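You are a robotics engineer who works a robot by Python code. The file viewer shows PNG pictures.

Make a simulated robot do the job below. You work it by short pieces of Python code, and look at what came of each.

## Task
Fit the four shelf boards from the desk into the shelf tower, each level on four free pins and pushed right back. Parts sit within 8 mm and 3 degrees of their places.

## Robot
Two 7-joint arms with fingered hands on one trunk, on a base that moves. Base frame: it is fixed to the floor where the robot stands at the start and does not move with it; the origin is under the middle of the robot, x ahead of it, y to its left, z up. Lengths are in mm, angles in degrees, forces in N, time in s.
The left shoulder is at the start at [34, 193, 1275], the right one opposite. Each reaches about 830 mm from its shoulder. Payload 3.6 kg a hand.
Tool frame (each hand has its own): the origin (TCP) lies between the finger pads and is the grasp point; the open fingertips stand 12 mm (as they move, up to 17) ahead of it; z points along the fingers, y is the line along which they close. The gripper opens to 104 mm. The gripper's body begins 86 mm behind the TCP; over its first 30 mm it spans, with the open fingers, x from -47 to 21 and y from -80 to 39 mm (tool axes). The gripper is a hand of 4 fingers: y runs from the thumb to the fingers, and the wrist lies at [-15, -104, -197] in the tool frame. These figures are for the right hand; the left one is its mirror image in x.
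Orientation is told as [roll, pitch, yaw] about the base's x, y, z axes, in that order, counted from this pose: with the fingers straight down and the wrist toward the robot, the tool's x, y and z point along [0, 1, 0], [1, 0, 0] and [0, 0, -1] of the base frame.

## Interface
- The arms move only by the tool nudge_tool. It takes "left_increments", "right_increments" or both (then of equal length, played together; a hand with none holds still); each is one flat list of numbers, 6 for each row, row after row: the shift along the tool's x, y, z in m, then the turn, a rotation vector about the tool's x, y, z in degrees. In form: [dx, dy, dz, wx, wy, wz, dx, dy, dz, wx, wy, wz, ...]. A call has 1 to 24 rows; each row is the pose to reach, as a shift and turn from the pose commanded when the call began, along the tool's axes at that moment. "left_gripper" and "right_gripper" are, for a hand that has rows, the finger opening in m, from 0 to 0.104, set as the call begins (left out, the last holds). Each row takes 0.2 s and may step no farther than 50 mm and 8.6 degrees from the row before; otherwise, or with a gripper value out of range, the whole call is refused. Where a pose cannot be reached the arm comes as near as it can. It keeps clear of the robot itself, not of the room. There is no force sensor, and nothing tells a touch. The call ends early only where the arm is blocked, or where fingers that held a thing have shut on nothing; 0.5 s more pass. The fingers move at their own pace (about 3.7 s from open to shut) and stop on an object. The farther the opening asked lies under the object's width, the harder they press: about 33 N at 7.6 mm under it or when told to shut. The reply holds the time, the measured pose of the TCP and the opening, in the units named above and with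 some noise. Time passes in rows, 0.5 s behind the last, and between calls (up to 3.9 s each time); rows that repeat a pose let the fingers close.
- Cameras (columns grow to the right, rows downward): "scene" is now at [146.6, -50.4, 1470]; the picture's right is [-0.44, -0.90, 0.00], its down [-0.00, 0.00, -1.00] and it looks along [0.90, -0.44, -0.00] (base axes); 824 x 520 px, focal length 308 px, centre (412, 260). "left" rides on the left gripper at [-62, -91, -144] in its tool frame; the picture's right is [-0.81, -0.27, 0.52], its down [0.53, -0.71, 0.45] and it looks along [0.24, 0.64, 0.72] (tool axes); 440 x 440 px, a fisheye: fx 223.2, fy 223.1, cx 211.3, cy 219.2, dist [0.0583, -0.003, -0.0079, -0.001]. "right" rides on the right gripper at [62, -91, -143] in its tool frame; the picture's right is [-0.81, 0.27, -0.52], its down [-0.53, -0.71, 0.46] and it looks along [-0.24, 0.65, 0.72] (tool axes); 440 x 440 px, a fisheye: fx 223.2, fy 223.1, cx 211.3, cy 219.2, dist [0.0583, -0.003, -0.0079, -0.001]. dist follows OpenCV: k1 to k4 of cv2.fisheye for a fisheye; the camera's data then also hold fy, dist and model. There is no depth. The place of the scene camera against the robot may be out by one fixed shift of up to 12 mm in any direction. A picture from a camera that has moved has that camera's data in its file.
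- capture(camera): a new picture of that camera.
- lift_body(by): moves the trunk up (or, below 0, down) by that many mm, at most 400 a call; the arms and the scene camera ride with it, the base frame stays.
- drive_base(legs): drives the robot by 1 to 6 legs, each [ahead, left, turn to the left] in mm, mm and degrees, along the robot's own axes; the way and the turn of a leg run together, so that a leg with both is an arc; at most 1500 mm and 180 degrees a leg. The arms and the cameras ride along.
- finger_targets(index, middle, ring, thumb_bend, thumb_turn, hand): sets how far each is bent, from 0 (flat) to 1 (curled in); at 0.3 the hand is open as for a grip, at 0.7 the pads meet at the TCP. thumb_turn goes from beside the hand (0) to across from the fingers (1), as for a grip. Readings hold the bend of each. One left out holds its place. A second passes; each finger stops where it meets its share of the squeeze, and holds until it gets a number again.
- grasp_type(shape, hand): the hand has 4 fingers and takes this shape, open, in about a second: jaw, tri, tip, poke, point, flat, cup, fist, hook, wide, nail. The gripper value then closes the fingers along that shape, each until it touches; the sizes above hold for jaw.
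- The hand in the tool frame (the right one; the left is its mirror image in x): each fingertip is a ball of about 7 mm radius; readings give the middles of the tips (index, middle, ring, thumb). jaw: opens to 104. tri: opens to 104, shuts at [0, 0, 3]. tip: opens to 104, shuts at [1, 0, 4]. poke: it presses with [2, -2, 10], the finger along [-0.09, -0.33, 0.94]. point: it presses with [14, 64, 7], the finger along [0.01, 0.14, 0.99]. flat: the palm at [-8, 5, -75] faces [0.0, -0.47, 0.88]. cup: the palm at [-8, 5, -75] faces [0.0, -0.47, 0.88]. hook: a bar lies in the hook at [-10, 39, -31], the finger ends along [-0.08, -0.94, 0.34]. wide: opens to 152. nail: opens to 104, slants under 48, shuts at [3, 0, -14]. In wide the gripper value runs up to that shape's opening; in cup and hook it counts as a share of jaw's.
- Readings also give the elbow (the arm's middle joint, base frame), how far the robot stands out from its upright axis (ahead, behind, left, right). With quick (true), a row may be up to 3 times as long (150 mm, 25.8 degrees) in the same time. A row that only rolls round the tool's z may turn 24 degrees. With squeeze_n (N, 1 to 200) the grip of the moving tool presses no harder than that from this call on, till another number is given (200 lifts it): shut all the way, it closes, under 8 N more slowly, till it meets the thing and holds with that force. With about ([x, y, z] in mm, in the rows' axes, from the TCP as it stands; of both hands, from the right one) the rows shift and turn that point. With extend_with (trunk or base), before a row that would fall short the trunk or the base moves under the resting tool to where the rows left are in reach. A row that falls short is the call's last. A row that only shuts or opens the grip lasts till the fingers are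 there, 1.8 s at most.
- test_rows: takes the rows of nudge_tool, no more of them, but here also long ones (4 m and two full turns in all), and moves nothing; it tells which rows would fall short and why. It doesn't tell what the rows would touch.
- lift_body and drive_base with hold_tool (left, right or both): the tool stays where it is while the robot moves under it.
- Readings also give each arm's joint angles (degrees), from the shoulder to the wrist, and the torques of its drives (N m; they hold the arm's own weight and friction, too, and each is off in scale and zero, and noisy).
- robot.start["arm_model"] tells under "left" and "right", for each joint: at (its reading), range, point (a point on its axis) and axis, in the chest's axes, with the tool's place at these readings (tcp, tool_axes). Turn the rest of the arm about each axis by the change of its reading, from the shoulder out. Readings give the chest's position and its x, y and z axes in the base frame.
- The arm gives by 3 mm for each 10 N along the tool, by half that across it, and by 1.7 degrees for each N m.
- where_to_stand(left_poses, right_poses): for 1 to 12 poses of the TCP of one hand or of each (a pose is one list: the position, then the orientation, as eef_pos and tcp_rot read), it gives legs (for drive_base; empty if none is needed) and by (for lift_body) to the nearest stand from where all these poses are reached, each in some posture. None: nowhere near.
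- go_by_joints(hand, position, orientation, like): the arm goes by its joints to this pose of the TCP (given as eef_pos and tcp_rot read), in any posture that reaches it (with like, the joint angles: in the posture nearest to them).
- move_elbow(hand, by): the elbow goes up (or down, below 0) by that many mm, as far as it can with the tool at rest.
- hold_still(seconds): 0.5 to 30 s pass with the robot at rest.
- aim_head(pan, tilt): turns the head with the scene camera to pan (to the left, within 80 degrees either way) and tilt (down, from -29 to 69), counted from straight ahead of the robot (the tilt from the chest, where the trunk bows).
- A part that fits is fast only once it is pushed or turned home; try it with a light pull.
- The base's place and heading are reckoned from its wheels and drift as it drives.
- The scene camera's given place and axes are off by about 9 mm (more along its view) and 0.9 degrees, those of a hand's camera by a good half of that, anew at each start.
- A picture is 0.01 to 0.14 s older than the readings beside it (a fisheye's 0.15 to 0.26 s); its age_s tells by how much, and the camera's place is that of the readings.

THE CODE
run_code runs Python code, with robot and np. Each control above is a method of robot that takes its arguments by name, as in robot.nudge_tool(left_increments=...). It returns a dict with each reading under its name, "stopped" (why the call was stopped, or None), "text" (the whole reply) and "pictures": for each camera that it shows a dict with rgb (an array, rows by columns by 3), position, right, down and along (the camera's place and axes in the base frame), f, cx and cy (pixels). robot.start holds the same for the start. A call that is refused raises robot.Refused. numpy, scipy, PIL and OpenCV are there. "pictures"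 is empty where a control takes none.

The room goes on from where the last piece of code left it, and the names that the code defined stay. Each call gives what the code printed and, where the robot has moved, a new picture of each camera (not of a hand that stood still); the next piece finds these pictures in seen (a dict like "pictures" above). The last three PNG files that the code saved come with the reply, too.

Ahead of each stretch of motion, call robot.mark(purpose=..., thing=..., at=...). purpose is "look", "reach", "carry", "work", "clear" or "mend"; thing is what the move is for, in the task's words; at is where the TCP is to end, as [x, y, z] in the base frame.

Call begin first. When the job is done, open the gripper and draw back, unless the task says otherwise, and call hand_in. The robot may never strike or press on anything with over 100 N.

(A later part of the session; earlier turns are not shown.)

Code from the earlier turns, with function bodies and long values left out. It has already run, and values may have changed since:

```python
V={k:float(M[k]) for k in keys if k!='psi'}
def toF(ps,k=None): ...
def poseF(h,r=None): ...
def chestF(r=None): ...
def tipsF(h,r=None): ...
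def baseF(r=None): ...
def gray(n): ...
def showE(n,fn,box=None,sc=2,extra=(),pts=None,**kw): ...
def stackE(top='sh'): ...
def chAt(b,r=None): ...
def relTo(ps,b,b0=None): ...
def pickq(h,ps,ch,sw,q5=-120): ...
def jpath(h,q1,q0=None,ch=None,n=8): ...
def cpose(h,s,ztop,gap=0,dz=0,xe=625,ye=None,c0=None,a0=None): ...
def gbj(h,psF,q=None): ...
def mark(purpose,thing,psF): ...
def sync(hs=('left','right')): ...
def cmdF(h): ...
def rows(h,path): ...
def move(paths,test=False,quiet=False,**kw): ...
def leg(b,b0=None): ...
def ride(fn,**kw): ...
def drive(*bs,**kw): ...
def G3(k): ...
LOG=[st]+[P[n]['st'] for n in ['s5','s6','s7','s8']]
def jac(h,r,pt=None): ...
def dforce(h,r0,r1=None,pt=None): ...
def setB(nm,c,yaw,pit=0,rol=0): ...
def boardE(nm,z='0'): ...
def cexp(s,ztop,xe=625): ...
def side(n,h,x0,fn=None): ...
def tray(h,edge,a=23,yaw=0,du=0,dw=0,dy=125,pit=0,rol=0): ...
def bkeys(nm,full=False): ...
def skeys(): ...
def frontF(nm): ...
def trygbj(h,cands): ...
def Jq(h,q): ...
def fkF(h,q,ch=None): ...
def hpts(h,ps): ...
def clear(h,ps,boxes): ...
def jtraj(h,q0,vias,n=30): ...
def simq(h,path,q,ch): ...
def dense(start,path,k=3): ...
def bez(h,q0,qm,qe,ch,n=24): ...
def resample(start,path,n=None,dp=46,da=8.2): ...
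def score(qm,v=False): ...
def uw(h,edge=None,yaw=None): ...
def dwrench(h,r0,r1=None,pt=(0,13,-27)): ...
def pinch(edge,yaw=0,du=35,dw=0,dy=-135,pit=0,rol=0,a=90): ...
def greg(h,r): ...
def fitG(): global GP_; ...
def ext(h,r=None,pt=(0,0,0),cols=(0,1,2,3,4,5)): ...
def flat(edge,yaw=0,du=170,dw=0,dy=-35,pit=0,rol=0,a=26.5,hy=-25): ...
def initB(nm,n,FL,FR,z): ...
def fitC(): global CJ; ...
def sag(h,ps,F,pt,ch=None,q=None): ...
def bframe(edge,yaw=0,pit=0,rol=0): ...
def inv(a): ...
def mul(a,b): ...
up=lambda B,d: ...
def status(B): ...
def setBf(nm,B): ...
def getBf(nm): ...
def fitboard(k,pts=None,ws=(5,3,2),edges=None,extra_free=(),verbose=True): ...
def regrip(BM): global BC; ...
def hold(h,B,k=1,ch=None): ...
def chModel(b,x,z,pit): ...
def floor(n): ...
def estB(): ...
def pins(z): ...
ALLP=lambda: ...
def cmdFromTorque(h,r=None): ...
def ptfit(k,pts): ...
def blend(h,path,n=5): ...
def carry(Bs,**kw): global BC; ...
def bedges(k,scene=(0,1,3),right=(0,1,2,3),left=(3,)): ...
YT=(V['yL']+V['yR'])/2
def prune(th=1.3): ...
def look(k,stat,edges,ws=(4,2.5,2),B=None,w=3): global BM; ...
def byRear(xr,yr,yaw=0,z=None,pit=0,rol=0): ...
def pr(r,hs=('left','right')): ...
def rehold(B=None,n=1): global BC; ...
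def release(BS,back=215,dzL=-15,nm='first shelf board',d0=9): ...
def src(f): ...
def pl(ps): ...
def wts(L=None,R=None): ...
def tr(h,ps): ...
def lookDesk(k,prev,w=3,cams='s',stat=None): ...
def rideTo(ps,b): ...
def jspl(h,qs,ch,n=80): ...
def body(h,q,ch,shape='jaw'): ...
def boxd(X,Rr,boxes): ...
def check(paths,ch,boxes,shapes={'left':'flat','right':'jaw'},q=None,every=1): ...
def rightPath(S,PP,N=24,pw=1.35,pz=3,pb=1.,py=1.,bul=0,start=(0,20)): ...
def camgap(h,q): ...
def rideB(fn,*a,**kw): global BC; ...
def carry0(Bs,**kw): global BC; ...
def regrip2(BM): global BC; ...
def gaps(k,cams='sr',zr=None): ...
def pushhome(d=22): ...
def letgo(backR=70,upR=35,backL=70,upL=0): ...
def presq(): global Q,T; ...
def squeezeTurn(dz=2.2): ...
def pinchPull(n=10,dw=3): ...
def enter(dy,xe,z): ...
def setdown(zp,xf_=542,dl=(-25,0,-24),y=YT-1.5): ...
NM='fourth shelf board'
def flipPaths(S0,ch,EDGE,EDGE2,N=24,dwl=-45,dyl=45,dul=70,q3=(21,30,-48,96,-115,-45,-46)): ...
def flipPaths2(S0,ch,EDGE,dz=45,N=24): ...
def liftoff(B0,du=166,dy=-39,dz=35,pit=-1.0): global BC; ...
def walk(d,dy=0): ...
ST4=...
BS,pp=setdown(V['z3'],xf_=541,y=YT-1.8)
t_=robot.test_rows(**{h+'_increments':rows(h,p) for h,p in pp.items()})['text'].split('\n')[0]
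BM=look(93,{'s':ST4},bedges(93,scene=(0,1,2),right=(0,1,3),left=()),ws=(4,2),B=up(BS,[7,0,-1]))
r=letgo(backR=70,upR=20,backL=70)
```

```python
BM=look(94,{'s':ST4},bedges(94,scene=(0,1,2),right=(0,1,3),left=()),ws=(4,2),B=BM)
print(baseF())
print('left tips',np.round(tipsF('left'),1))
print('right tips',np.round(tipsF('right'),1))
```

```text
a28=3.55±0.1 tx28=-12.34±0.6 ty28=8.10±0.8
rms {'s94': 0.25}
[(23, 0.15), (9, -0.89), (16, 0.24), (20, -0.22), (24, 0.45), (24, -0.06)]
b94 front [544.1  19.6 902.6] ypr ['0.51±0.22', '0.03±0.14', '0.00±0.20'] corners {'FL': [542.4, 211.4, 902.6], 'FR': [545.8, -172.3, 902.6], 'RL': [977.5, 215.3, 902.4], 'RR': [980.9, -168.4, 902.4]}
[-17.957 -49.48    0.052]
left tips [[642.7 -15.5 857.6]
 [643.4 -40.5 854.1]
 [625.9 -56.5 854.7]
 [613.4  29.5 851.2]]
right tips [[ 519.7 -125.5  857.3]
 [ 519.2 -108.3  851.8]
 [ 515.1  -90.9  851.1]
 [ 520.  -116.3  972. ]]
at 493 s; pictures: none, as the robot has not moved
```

```python
b=baseF()
mark('clear',NM,up(poseF('right'),[-172,0,0]))
r=drive((-190,b[1],0)); sync()
print(r['stopped'])
print(baseF())
print('left tips',np.round(tipsF('left'),1))
print('right tips',np.round(tipsF('right'),1))
```

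```text
legs [[-172.0, 0.1, -0.05]]
left [382.2, 37.7, 919.8] [179.3, 26.7, -21.8] w 0.0 flat [0.01, 0.0, 0.0, 0.7, 0.0] [[-11.0, 94.6, -21.5], [11.3, 106.2, -19.9], [33.2, 97.9, -23.7], [-39.7, 56.8, -47.4]]
   q [54.7, 22.4, -62.1, 71.3, -120.4, -50.3, -23.3] tau [13.29, 0.5, 2.65, 5.23, -0.39, -1.12, -0.09] elb [-2.2, 244.5, 912.9]
right [336.6, -88.1, 910.0] [45.7, 87.8, -130.7] w 98.1 jaw [0.32, 0.3, 0.3, 0.34, 0.97] [[6.4, 54.4, 4.4], [-11.0, 59.5, 4.0], [-28.0, 59.9, 1.1], [0.0, -60.5, 1.9]]
   q [62.5, 26.9, -61.8, 121.8, -3.3, -91.4, -116.2] tau [11.69, -0.15, 4.73, 3.75, -0.67, 0.3, -0.03] elb [59.9, -350.7, 944.8]
t 494.9 trunk [-406.0, 130.0] base [-201.8, -53.2, 3.4] chest [-150.1, -52.2, 1182.3] [0.883, 0.052, -0.4664] out [674.0, 260.0, 366.0, 381.0]
None
[-192.891  -49.454   -0.148]
left tips [[467.8 -17.2 858. ]
 [468.4 -42.1 854.4]
 [450.9 -58.1 855. ]
 [438.8  28.  851.5]]
right tips [[ 345.3 -125.5  855.7]
 [ 344.7 -108.2  850.1]
 [ 341.8  -91.3  849.3]
 [ 345.8 -115.9  970.4]]
at 495 s; pictures: scene, right, left
```

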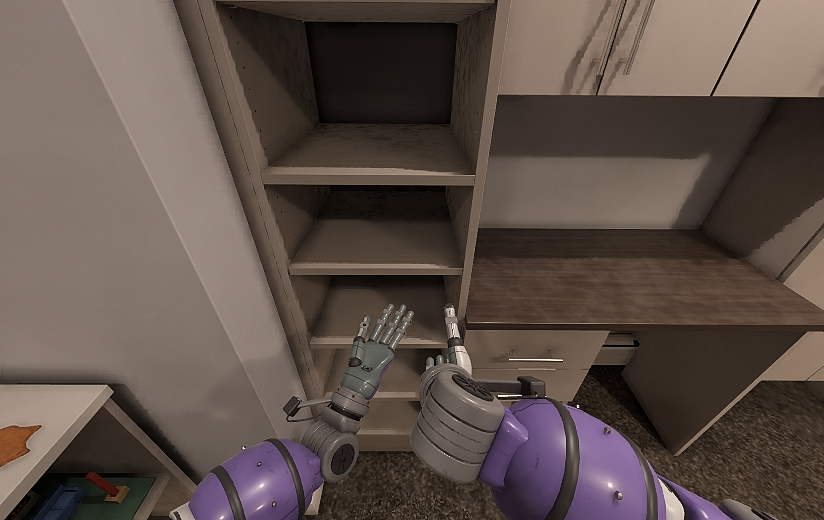

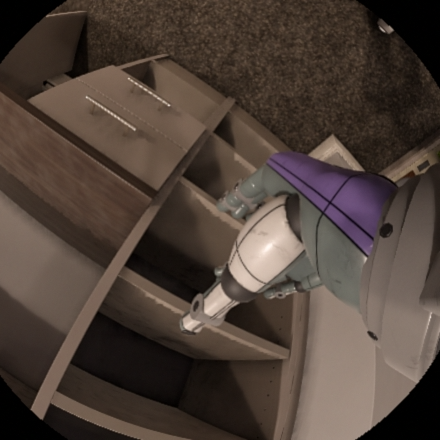

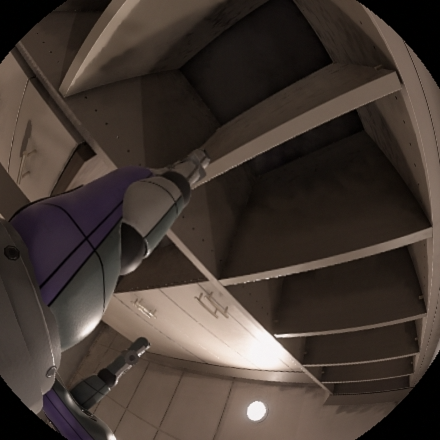

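```python
from PIL import Image
print(ST4)
ims_=[robot.capture(camera='scene')['pictures']['scene']['rgb'].astype(float) for _ in range(3)]
im_=np.mean(ims_,0)
crop_=im_[130:470,230:520]
crop_=(255*(np.clip(crop_/170,0,1))**0.75).astype(np.uint8)
Image.fromarray(crop_).resize((290*4,340*4),Image.LANCZOS).save('/tmp/final_scene.png')
ims_=[robot.capture(camera='left')['pictures']['left']['rgb'].astype(float) for _ in range(3)]
im_=np.mean(ims_,0)
crop_=(255*(np.clip(im_/170,0,1))**0.6).astype(np.uint8)
Image.fromarray(crop_).resize((1320,1320),Image.LANCZOS).save('/tmp/final_left.png')
ims_=[robot.capture(camera='right')['pictures']['right']['rgb'].astype(float) for _ in range(3)]
im_=np.mean(ims_,0)
crop_=(255*(np.clip(im_/170,0,1))**0.7).astype(np.uint8)
Image.fromarray(crop_).resize((1320,1320),Image.LANCZOS).save('/tmp/final_right.png')
```

```text
[('xf,yR,960', 'xf,yR,1080'), ('xf,yL,960', 'xf,yL,1080'), ('xf,yR,1120', 'xf,yR,1300'), ('xf,yL,1120', 'xf,yL,1300'), ('xff,yR,zf-bt', 'xff,yL,zf-bt'), ('xb,yL,1120', 'xb,yL,1340'), ('xb,yR,1120', 'xb,yR,1340'), ('xb,yR,zf', 'xb,yL,zf'), ('xd,-450,zd', 'xd,-800,zd'), ('xc,-220,zc', 'xc,-600,zc')]
at 500 s; pictures: final_scene.png, final_left.png, final_right.png
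```

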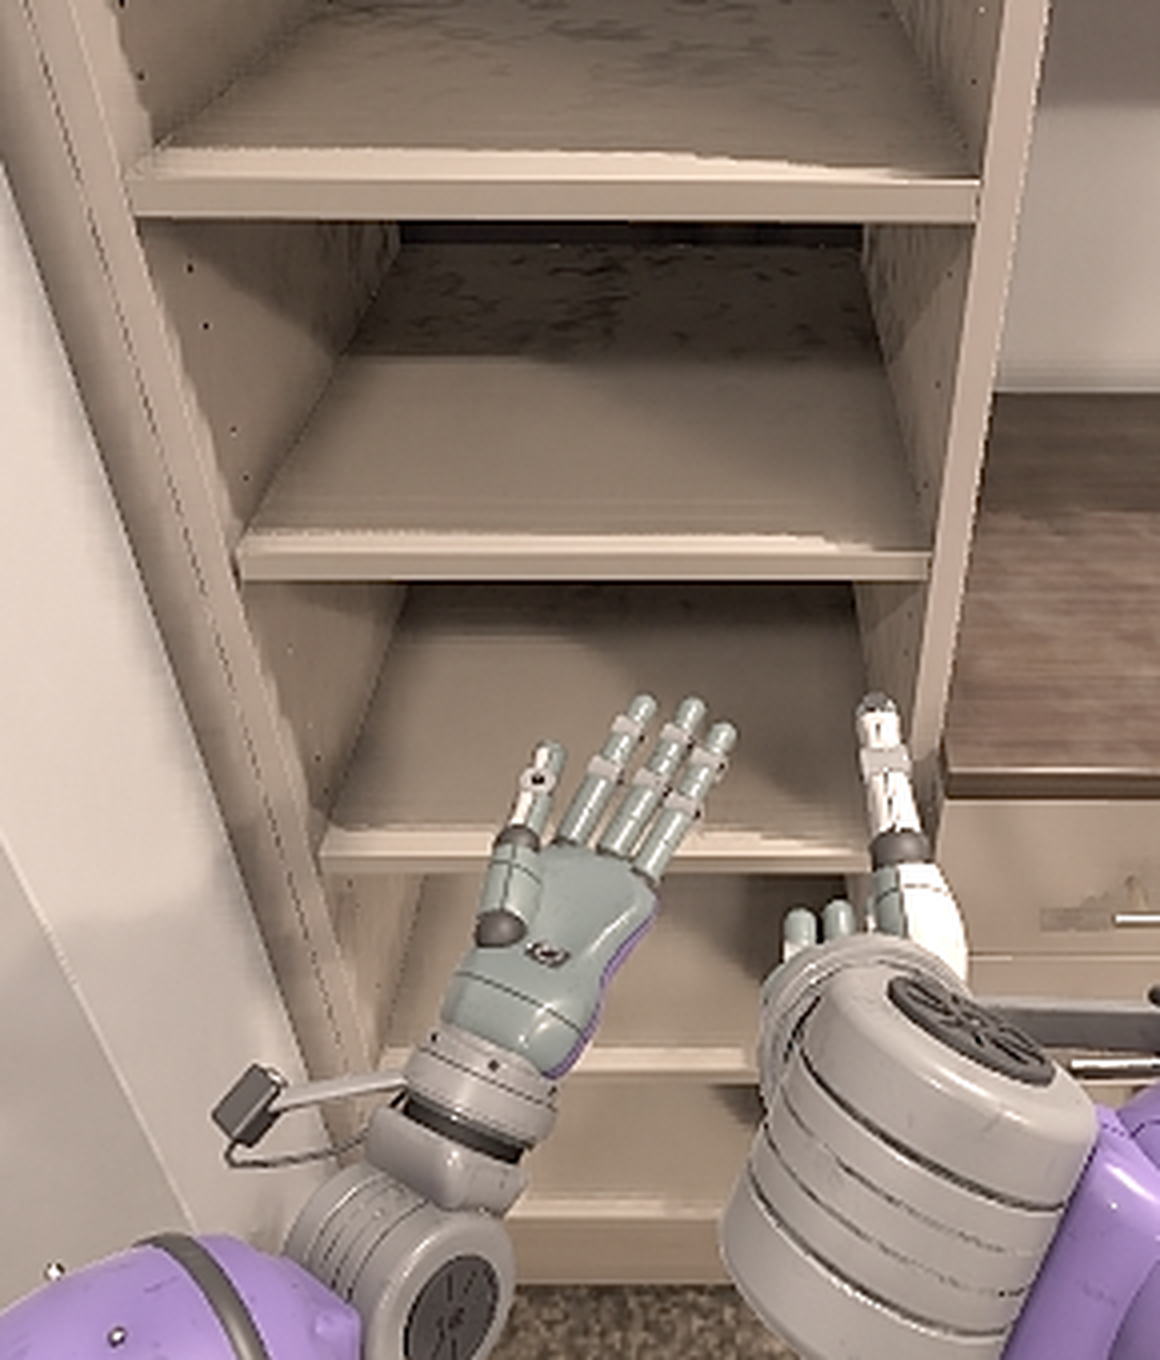

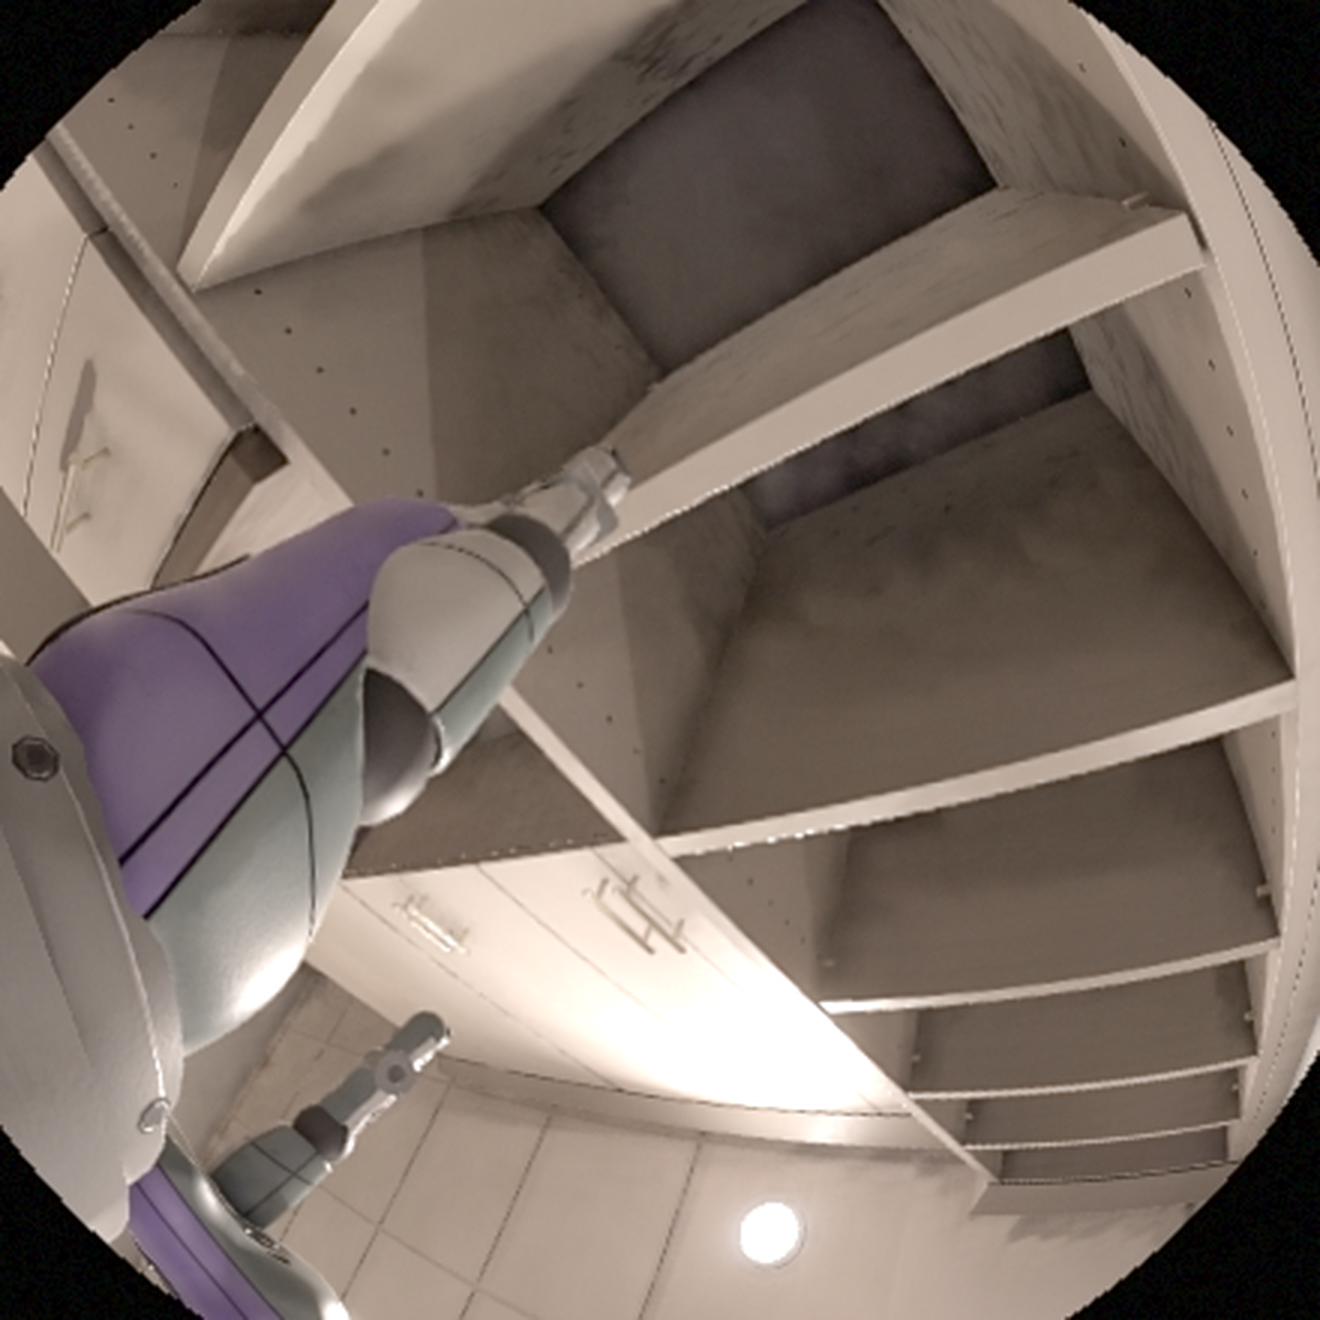

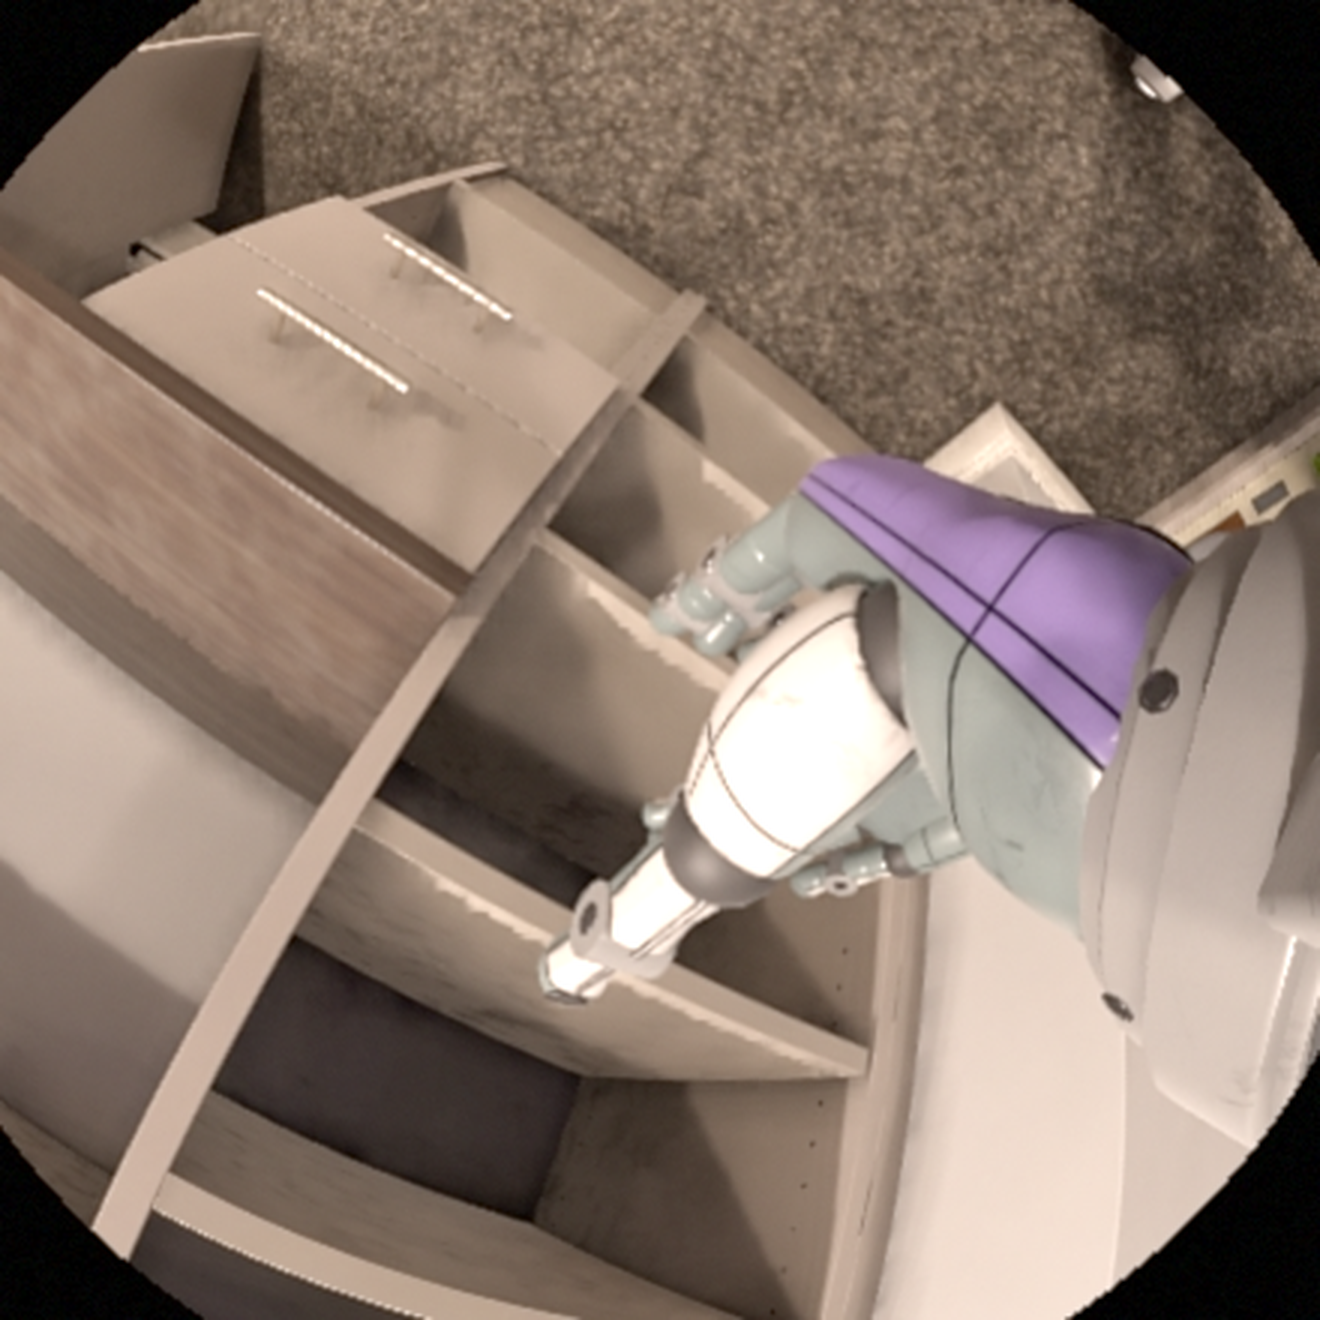

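```python
print({k:round(V[k],1) for k in ('xf','xb','yL','yR','zf','xff','sw','sd','bt') if k in V}, {k:round(V[k],1) for k in V if k in('z1','z2','z3','z4')})
BM=look(95,{'s':ST4},bedges(95,scene=(0,1,2,3),right=(0,1,3),left=(0,)),ws=(4,2,1.5),B=BM,w=4)
print(boardE('b95'))
```

```text
{'xf': np.float64(543.9), 'xb': np.float64(985.2), 'yL': np.float64(214.1), 'yR': np.float64(-174.2), 'zf': np.float64(1109.0), 'xff': np.float64(546.1), 'sw': np.float64(435.1), 'sd': np.float64(383.7), 'bt': np.float64(19.1)} {'z1': np.float64(370.8), 'z2': np.float64(625.1), 'z3': np.float64(877.1), 'z4': np.float64(1347.5)}
a29=3.55±0.1 tx29=-13.31±0.8 ty29=8.42±1.0
rms {'s95': 0.25}
[(20, -0.18), (20, -0.11), (23, 0.01), (23, 0.49), (16, 0.09), (24, 0.13), (24, -0.33), (18, -0.03)]
b95 front [559.9  17.9 901.1] ypr ['0.45±0.22', '0.79±0.09', '0.20±0.14'] corners {'FL': [558.4, 209.7, 901.8], 'FR': [561.4, -173.9, 900.4], 'RL': [993.5, 213.1, 895.8], 'RR': [996.4, -170.5, 894.4]}
[("B('b95',-1*sw/2,1*sd/2,0)", "B('b95',-1*sw/2,-1*sd/2,0)"), ("B('b95',-1*sw/2,1*sd/2,0)", "B('b95',1*sw/2,1*sd/2,0)"), ("B('b95',-1*sw/2,-1*sd/2,0)", "B('b95',1*sw/2,-1*sd/2,0)"), ("B('b95',1*sw/2,1*sd/2,0)", "B('b95',1*sw/2,-1*sd/2,0)")]
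at 506 s; pictures: none, as the robot has not moved
```

```python
T95=boardE('b95');B95=boardE('b95','-19')
setBf('b95',getBf('b93'))
ed=[('s95',B95[0]),('s95',T95[1]),('s95',T95[2]),('s95',T95[3]),('r95',B95[0]),('r95',T95[1]),('r95',T95[3]),('l95',B95[0]),('l95',T95[0]),('l95',B95[3])]
BM=fitboard(95,ws=(2.5,1.5,1.5),edges=ed)
xh=V['xb']-V['sw']
ex=[]
for zz in ('z1','z2','z3'):
    ex+= [(f'{xh},yL,{V[zz]+2.5}',f'{xh},yR,{V[zz]+2.5}'),(f'{xh},yL,{V[zz]+21.6}',f'{xh},yR,{V[zz]+21.6}')]
ex+=[('xff,yR,zf-bt','xff,yL,zf-bt'),('xff,yR,zf','xff,yL,zf'),('xf,yL,300','xf,yL,1300'),('xf,yR,300','xf,yR,1300')]
showE('s95','/tmp/ov95.png',box=(250,160,490,420),sc=5,extra=ex)
im_=np.mean([robot.capture(camera='scene')['pictures']['scene']['rgb'].astype(float) for _ in range(3)],0)
g_=(255*(np.clip(im_/170,0,1))**0.75).astype(np.uint8)
tiles=[g_[v-15:v+15,u-20:u+20] for u,v in ((264,179),(474,180),(291,270),(462,270),(311,344),(327,396))]
rows_=[np.hstack([np.array(Image.fromarray(t).resize((560,420),Image.BICUBIC)) for t in tiles[i:i+2]]) for i in (0,2,4)]
Image.fromarray(np.vstack(rows_)).save('/tmp/corners.png')
```

```text
[(24, -0.04), (21, 0.03), (22, -0.03), (22, 0.03), (21, 0.03), (24, 0.01), (24, -0.15), (18, 0.06), (20, -0.12), (24, 0.1)]
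b95 front [546.8  18.1 899.2] ypr ['0.42±0.20', '0.08±0.07', '0.03±0.12'] corners {'FL': [545.4, 210.0, 899.3], 'FR': [548.2, -173.7, 899.0], 'RL': [980.5, 213.2, 898.6], 'RR': [983.3, -170.5, 898.4]}
at 508 s; pictures: ov95.png, corners.png
```

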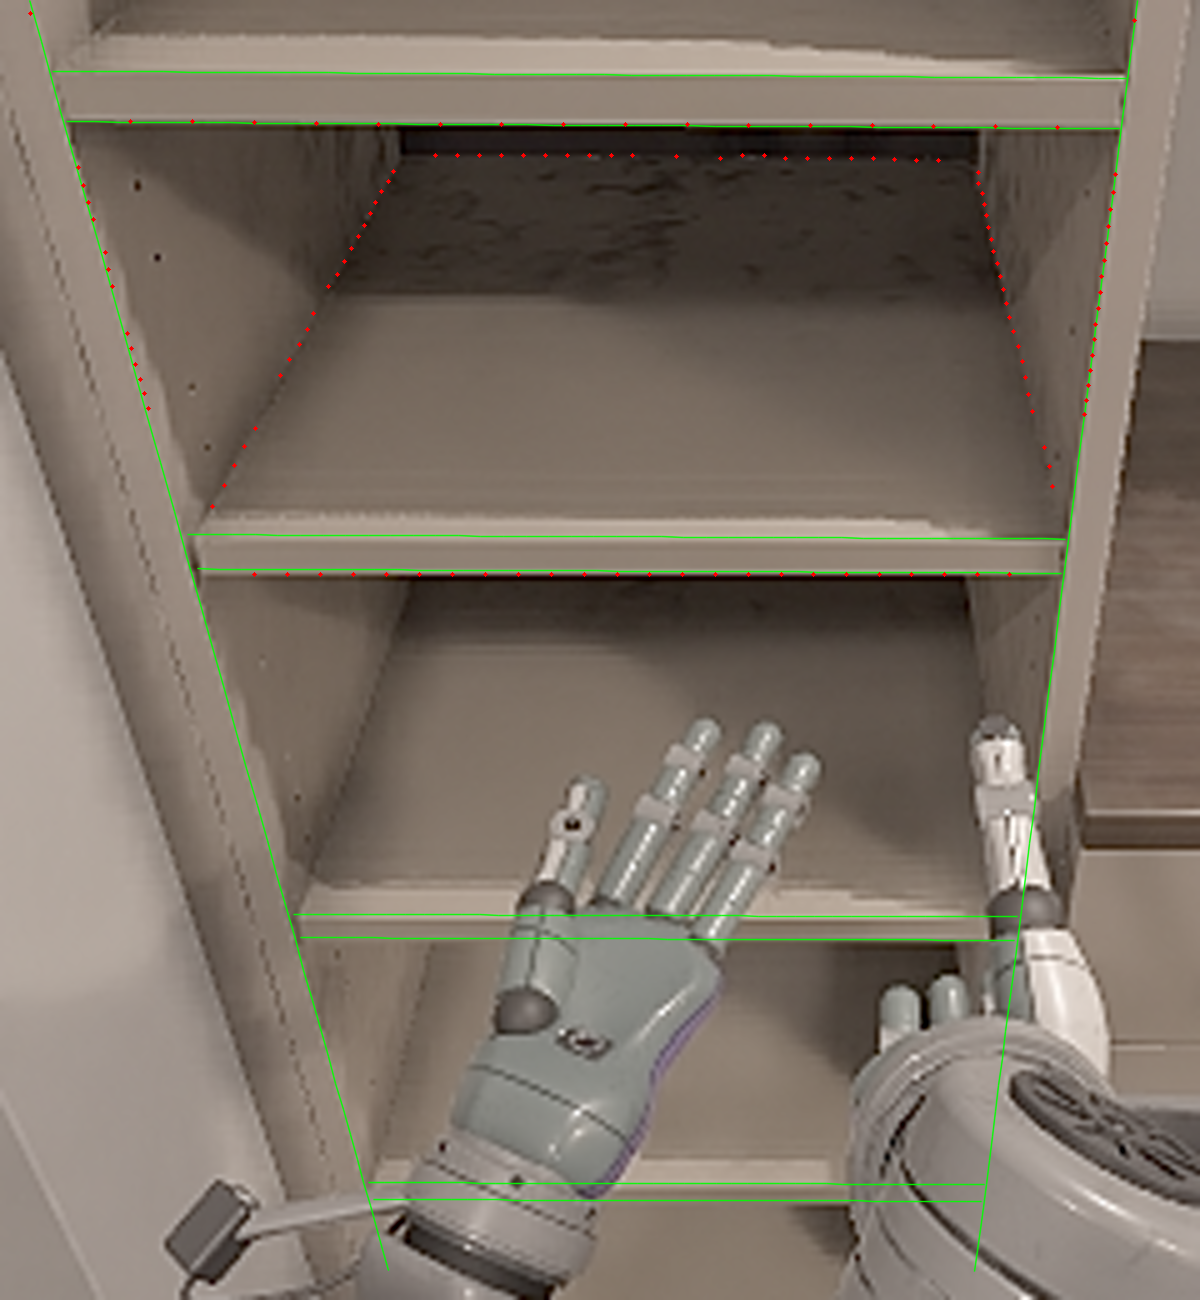

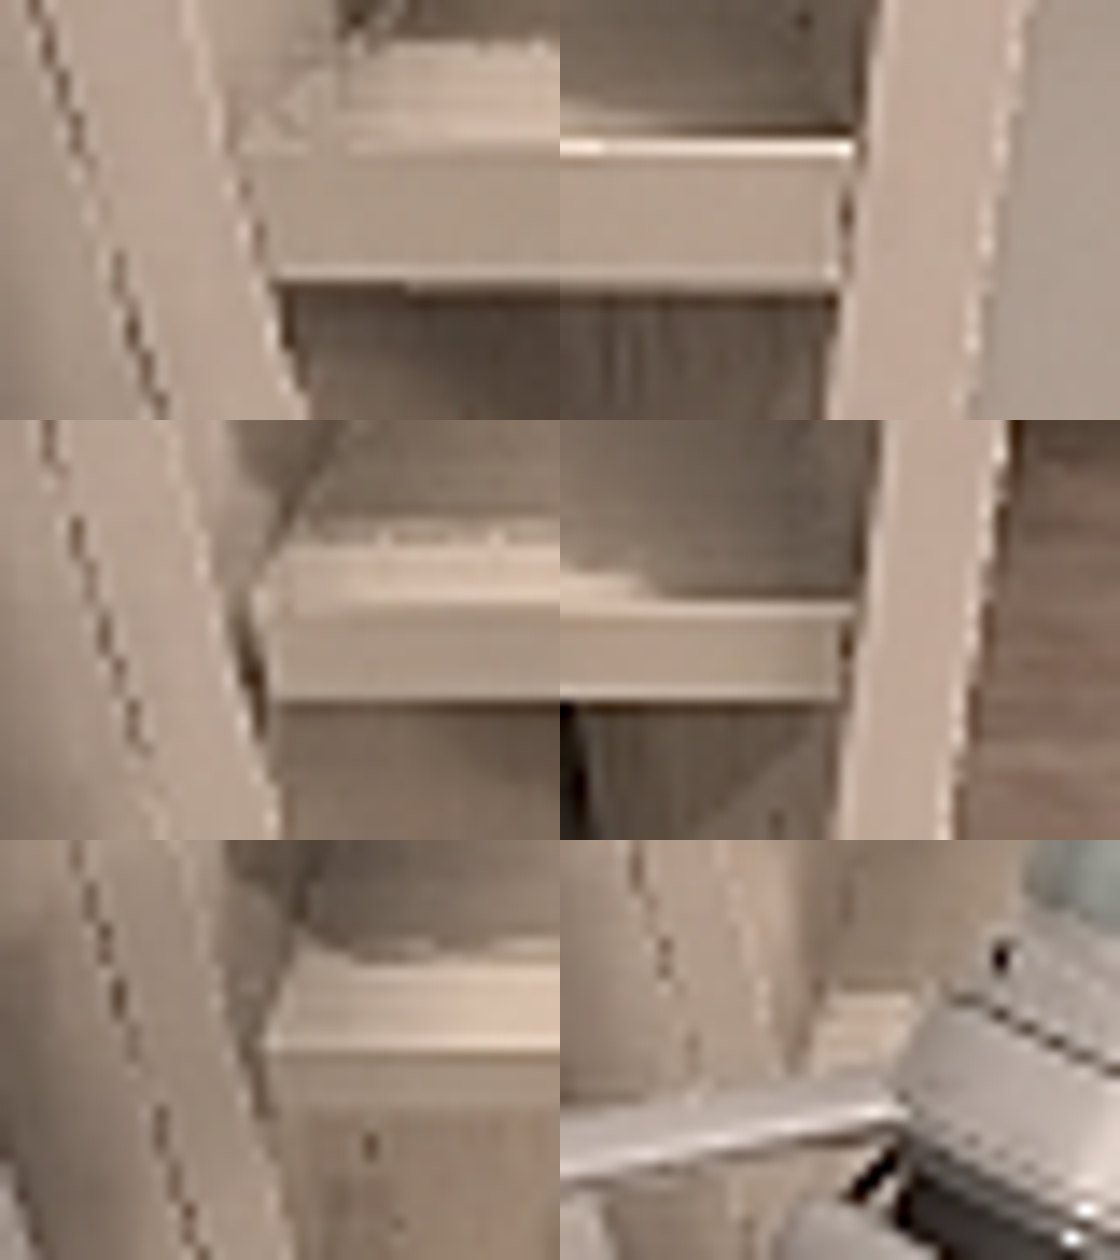

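Request:
hand_in()

```text
Handed in.
```

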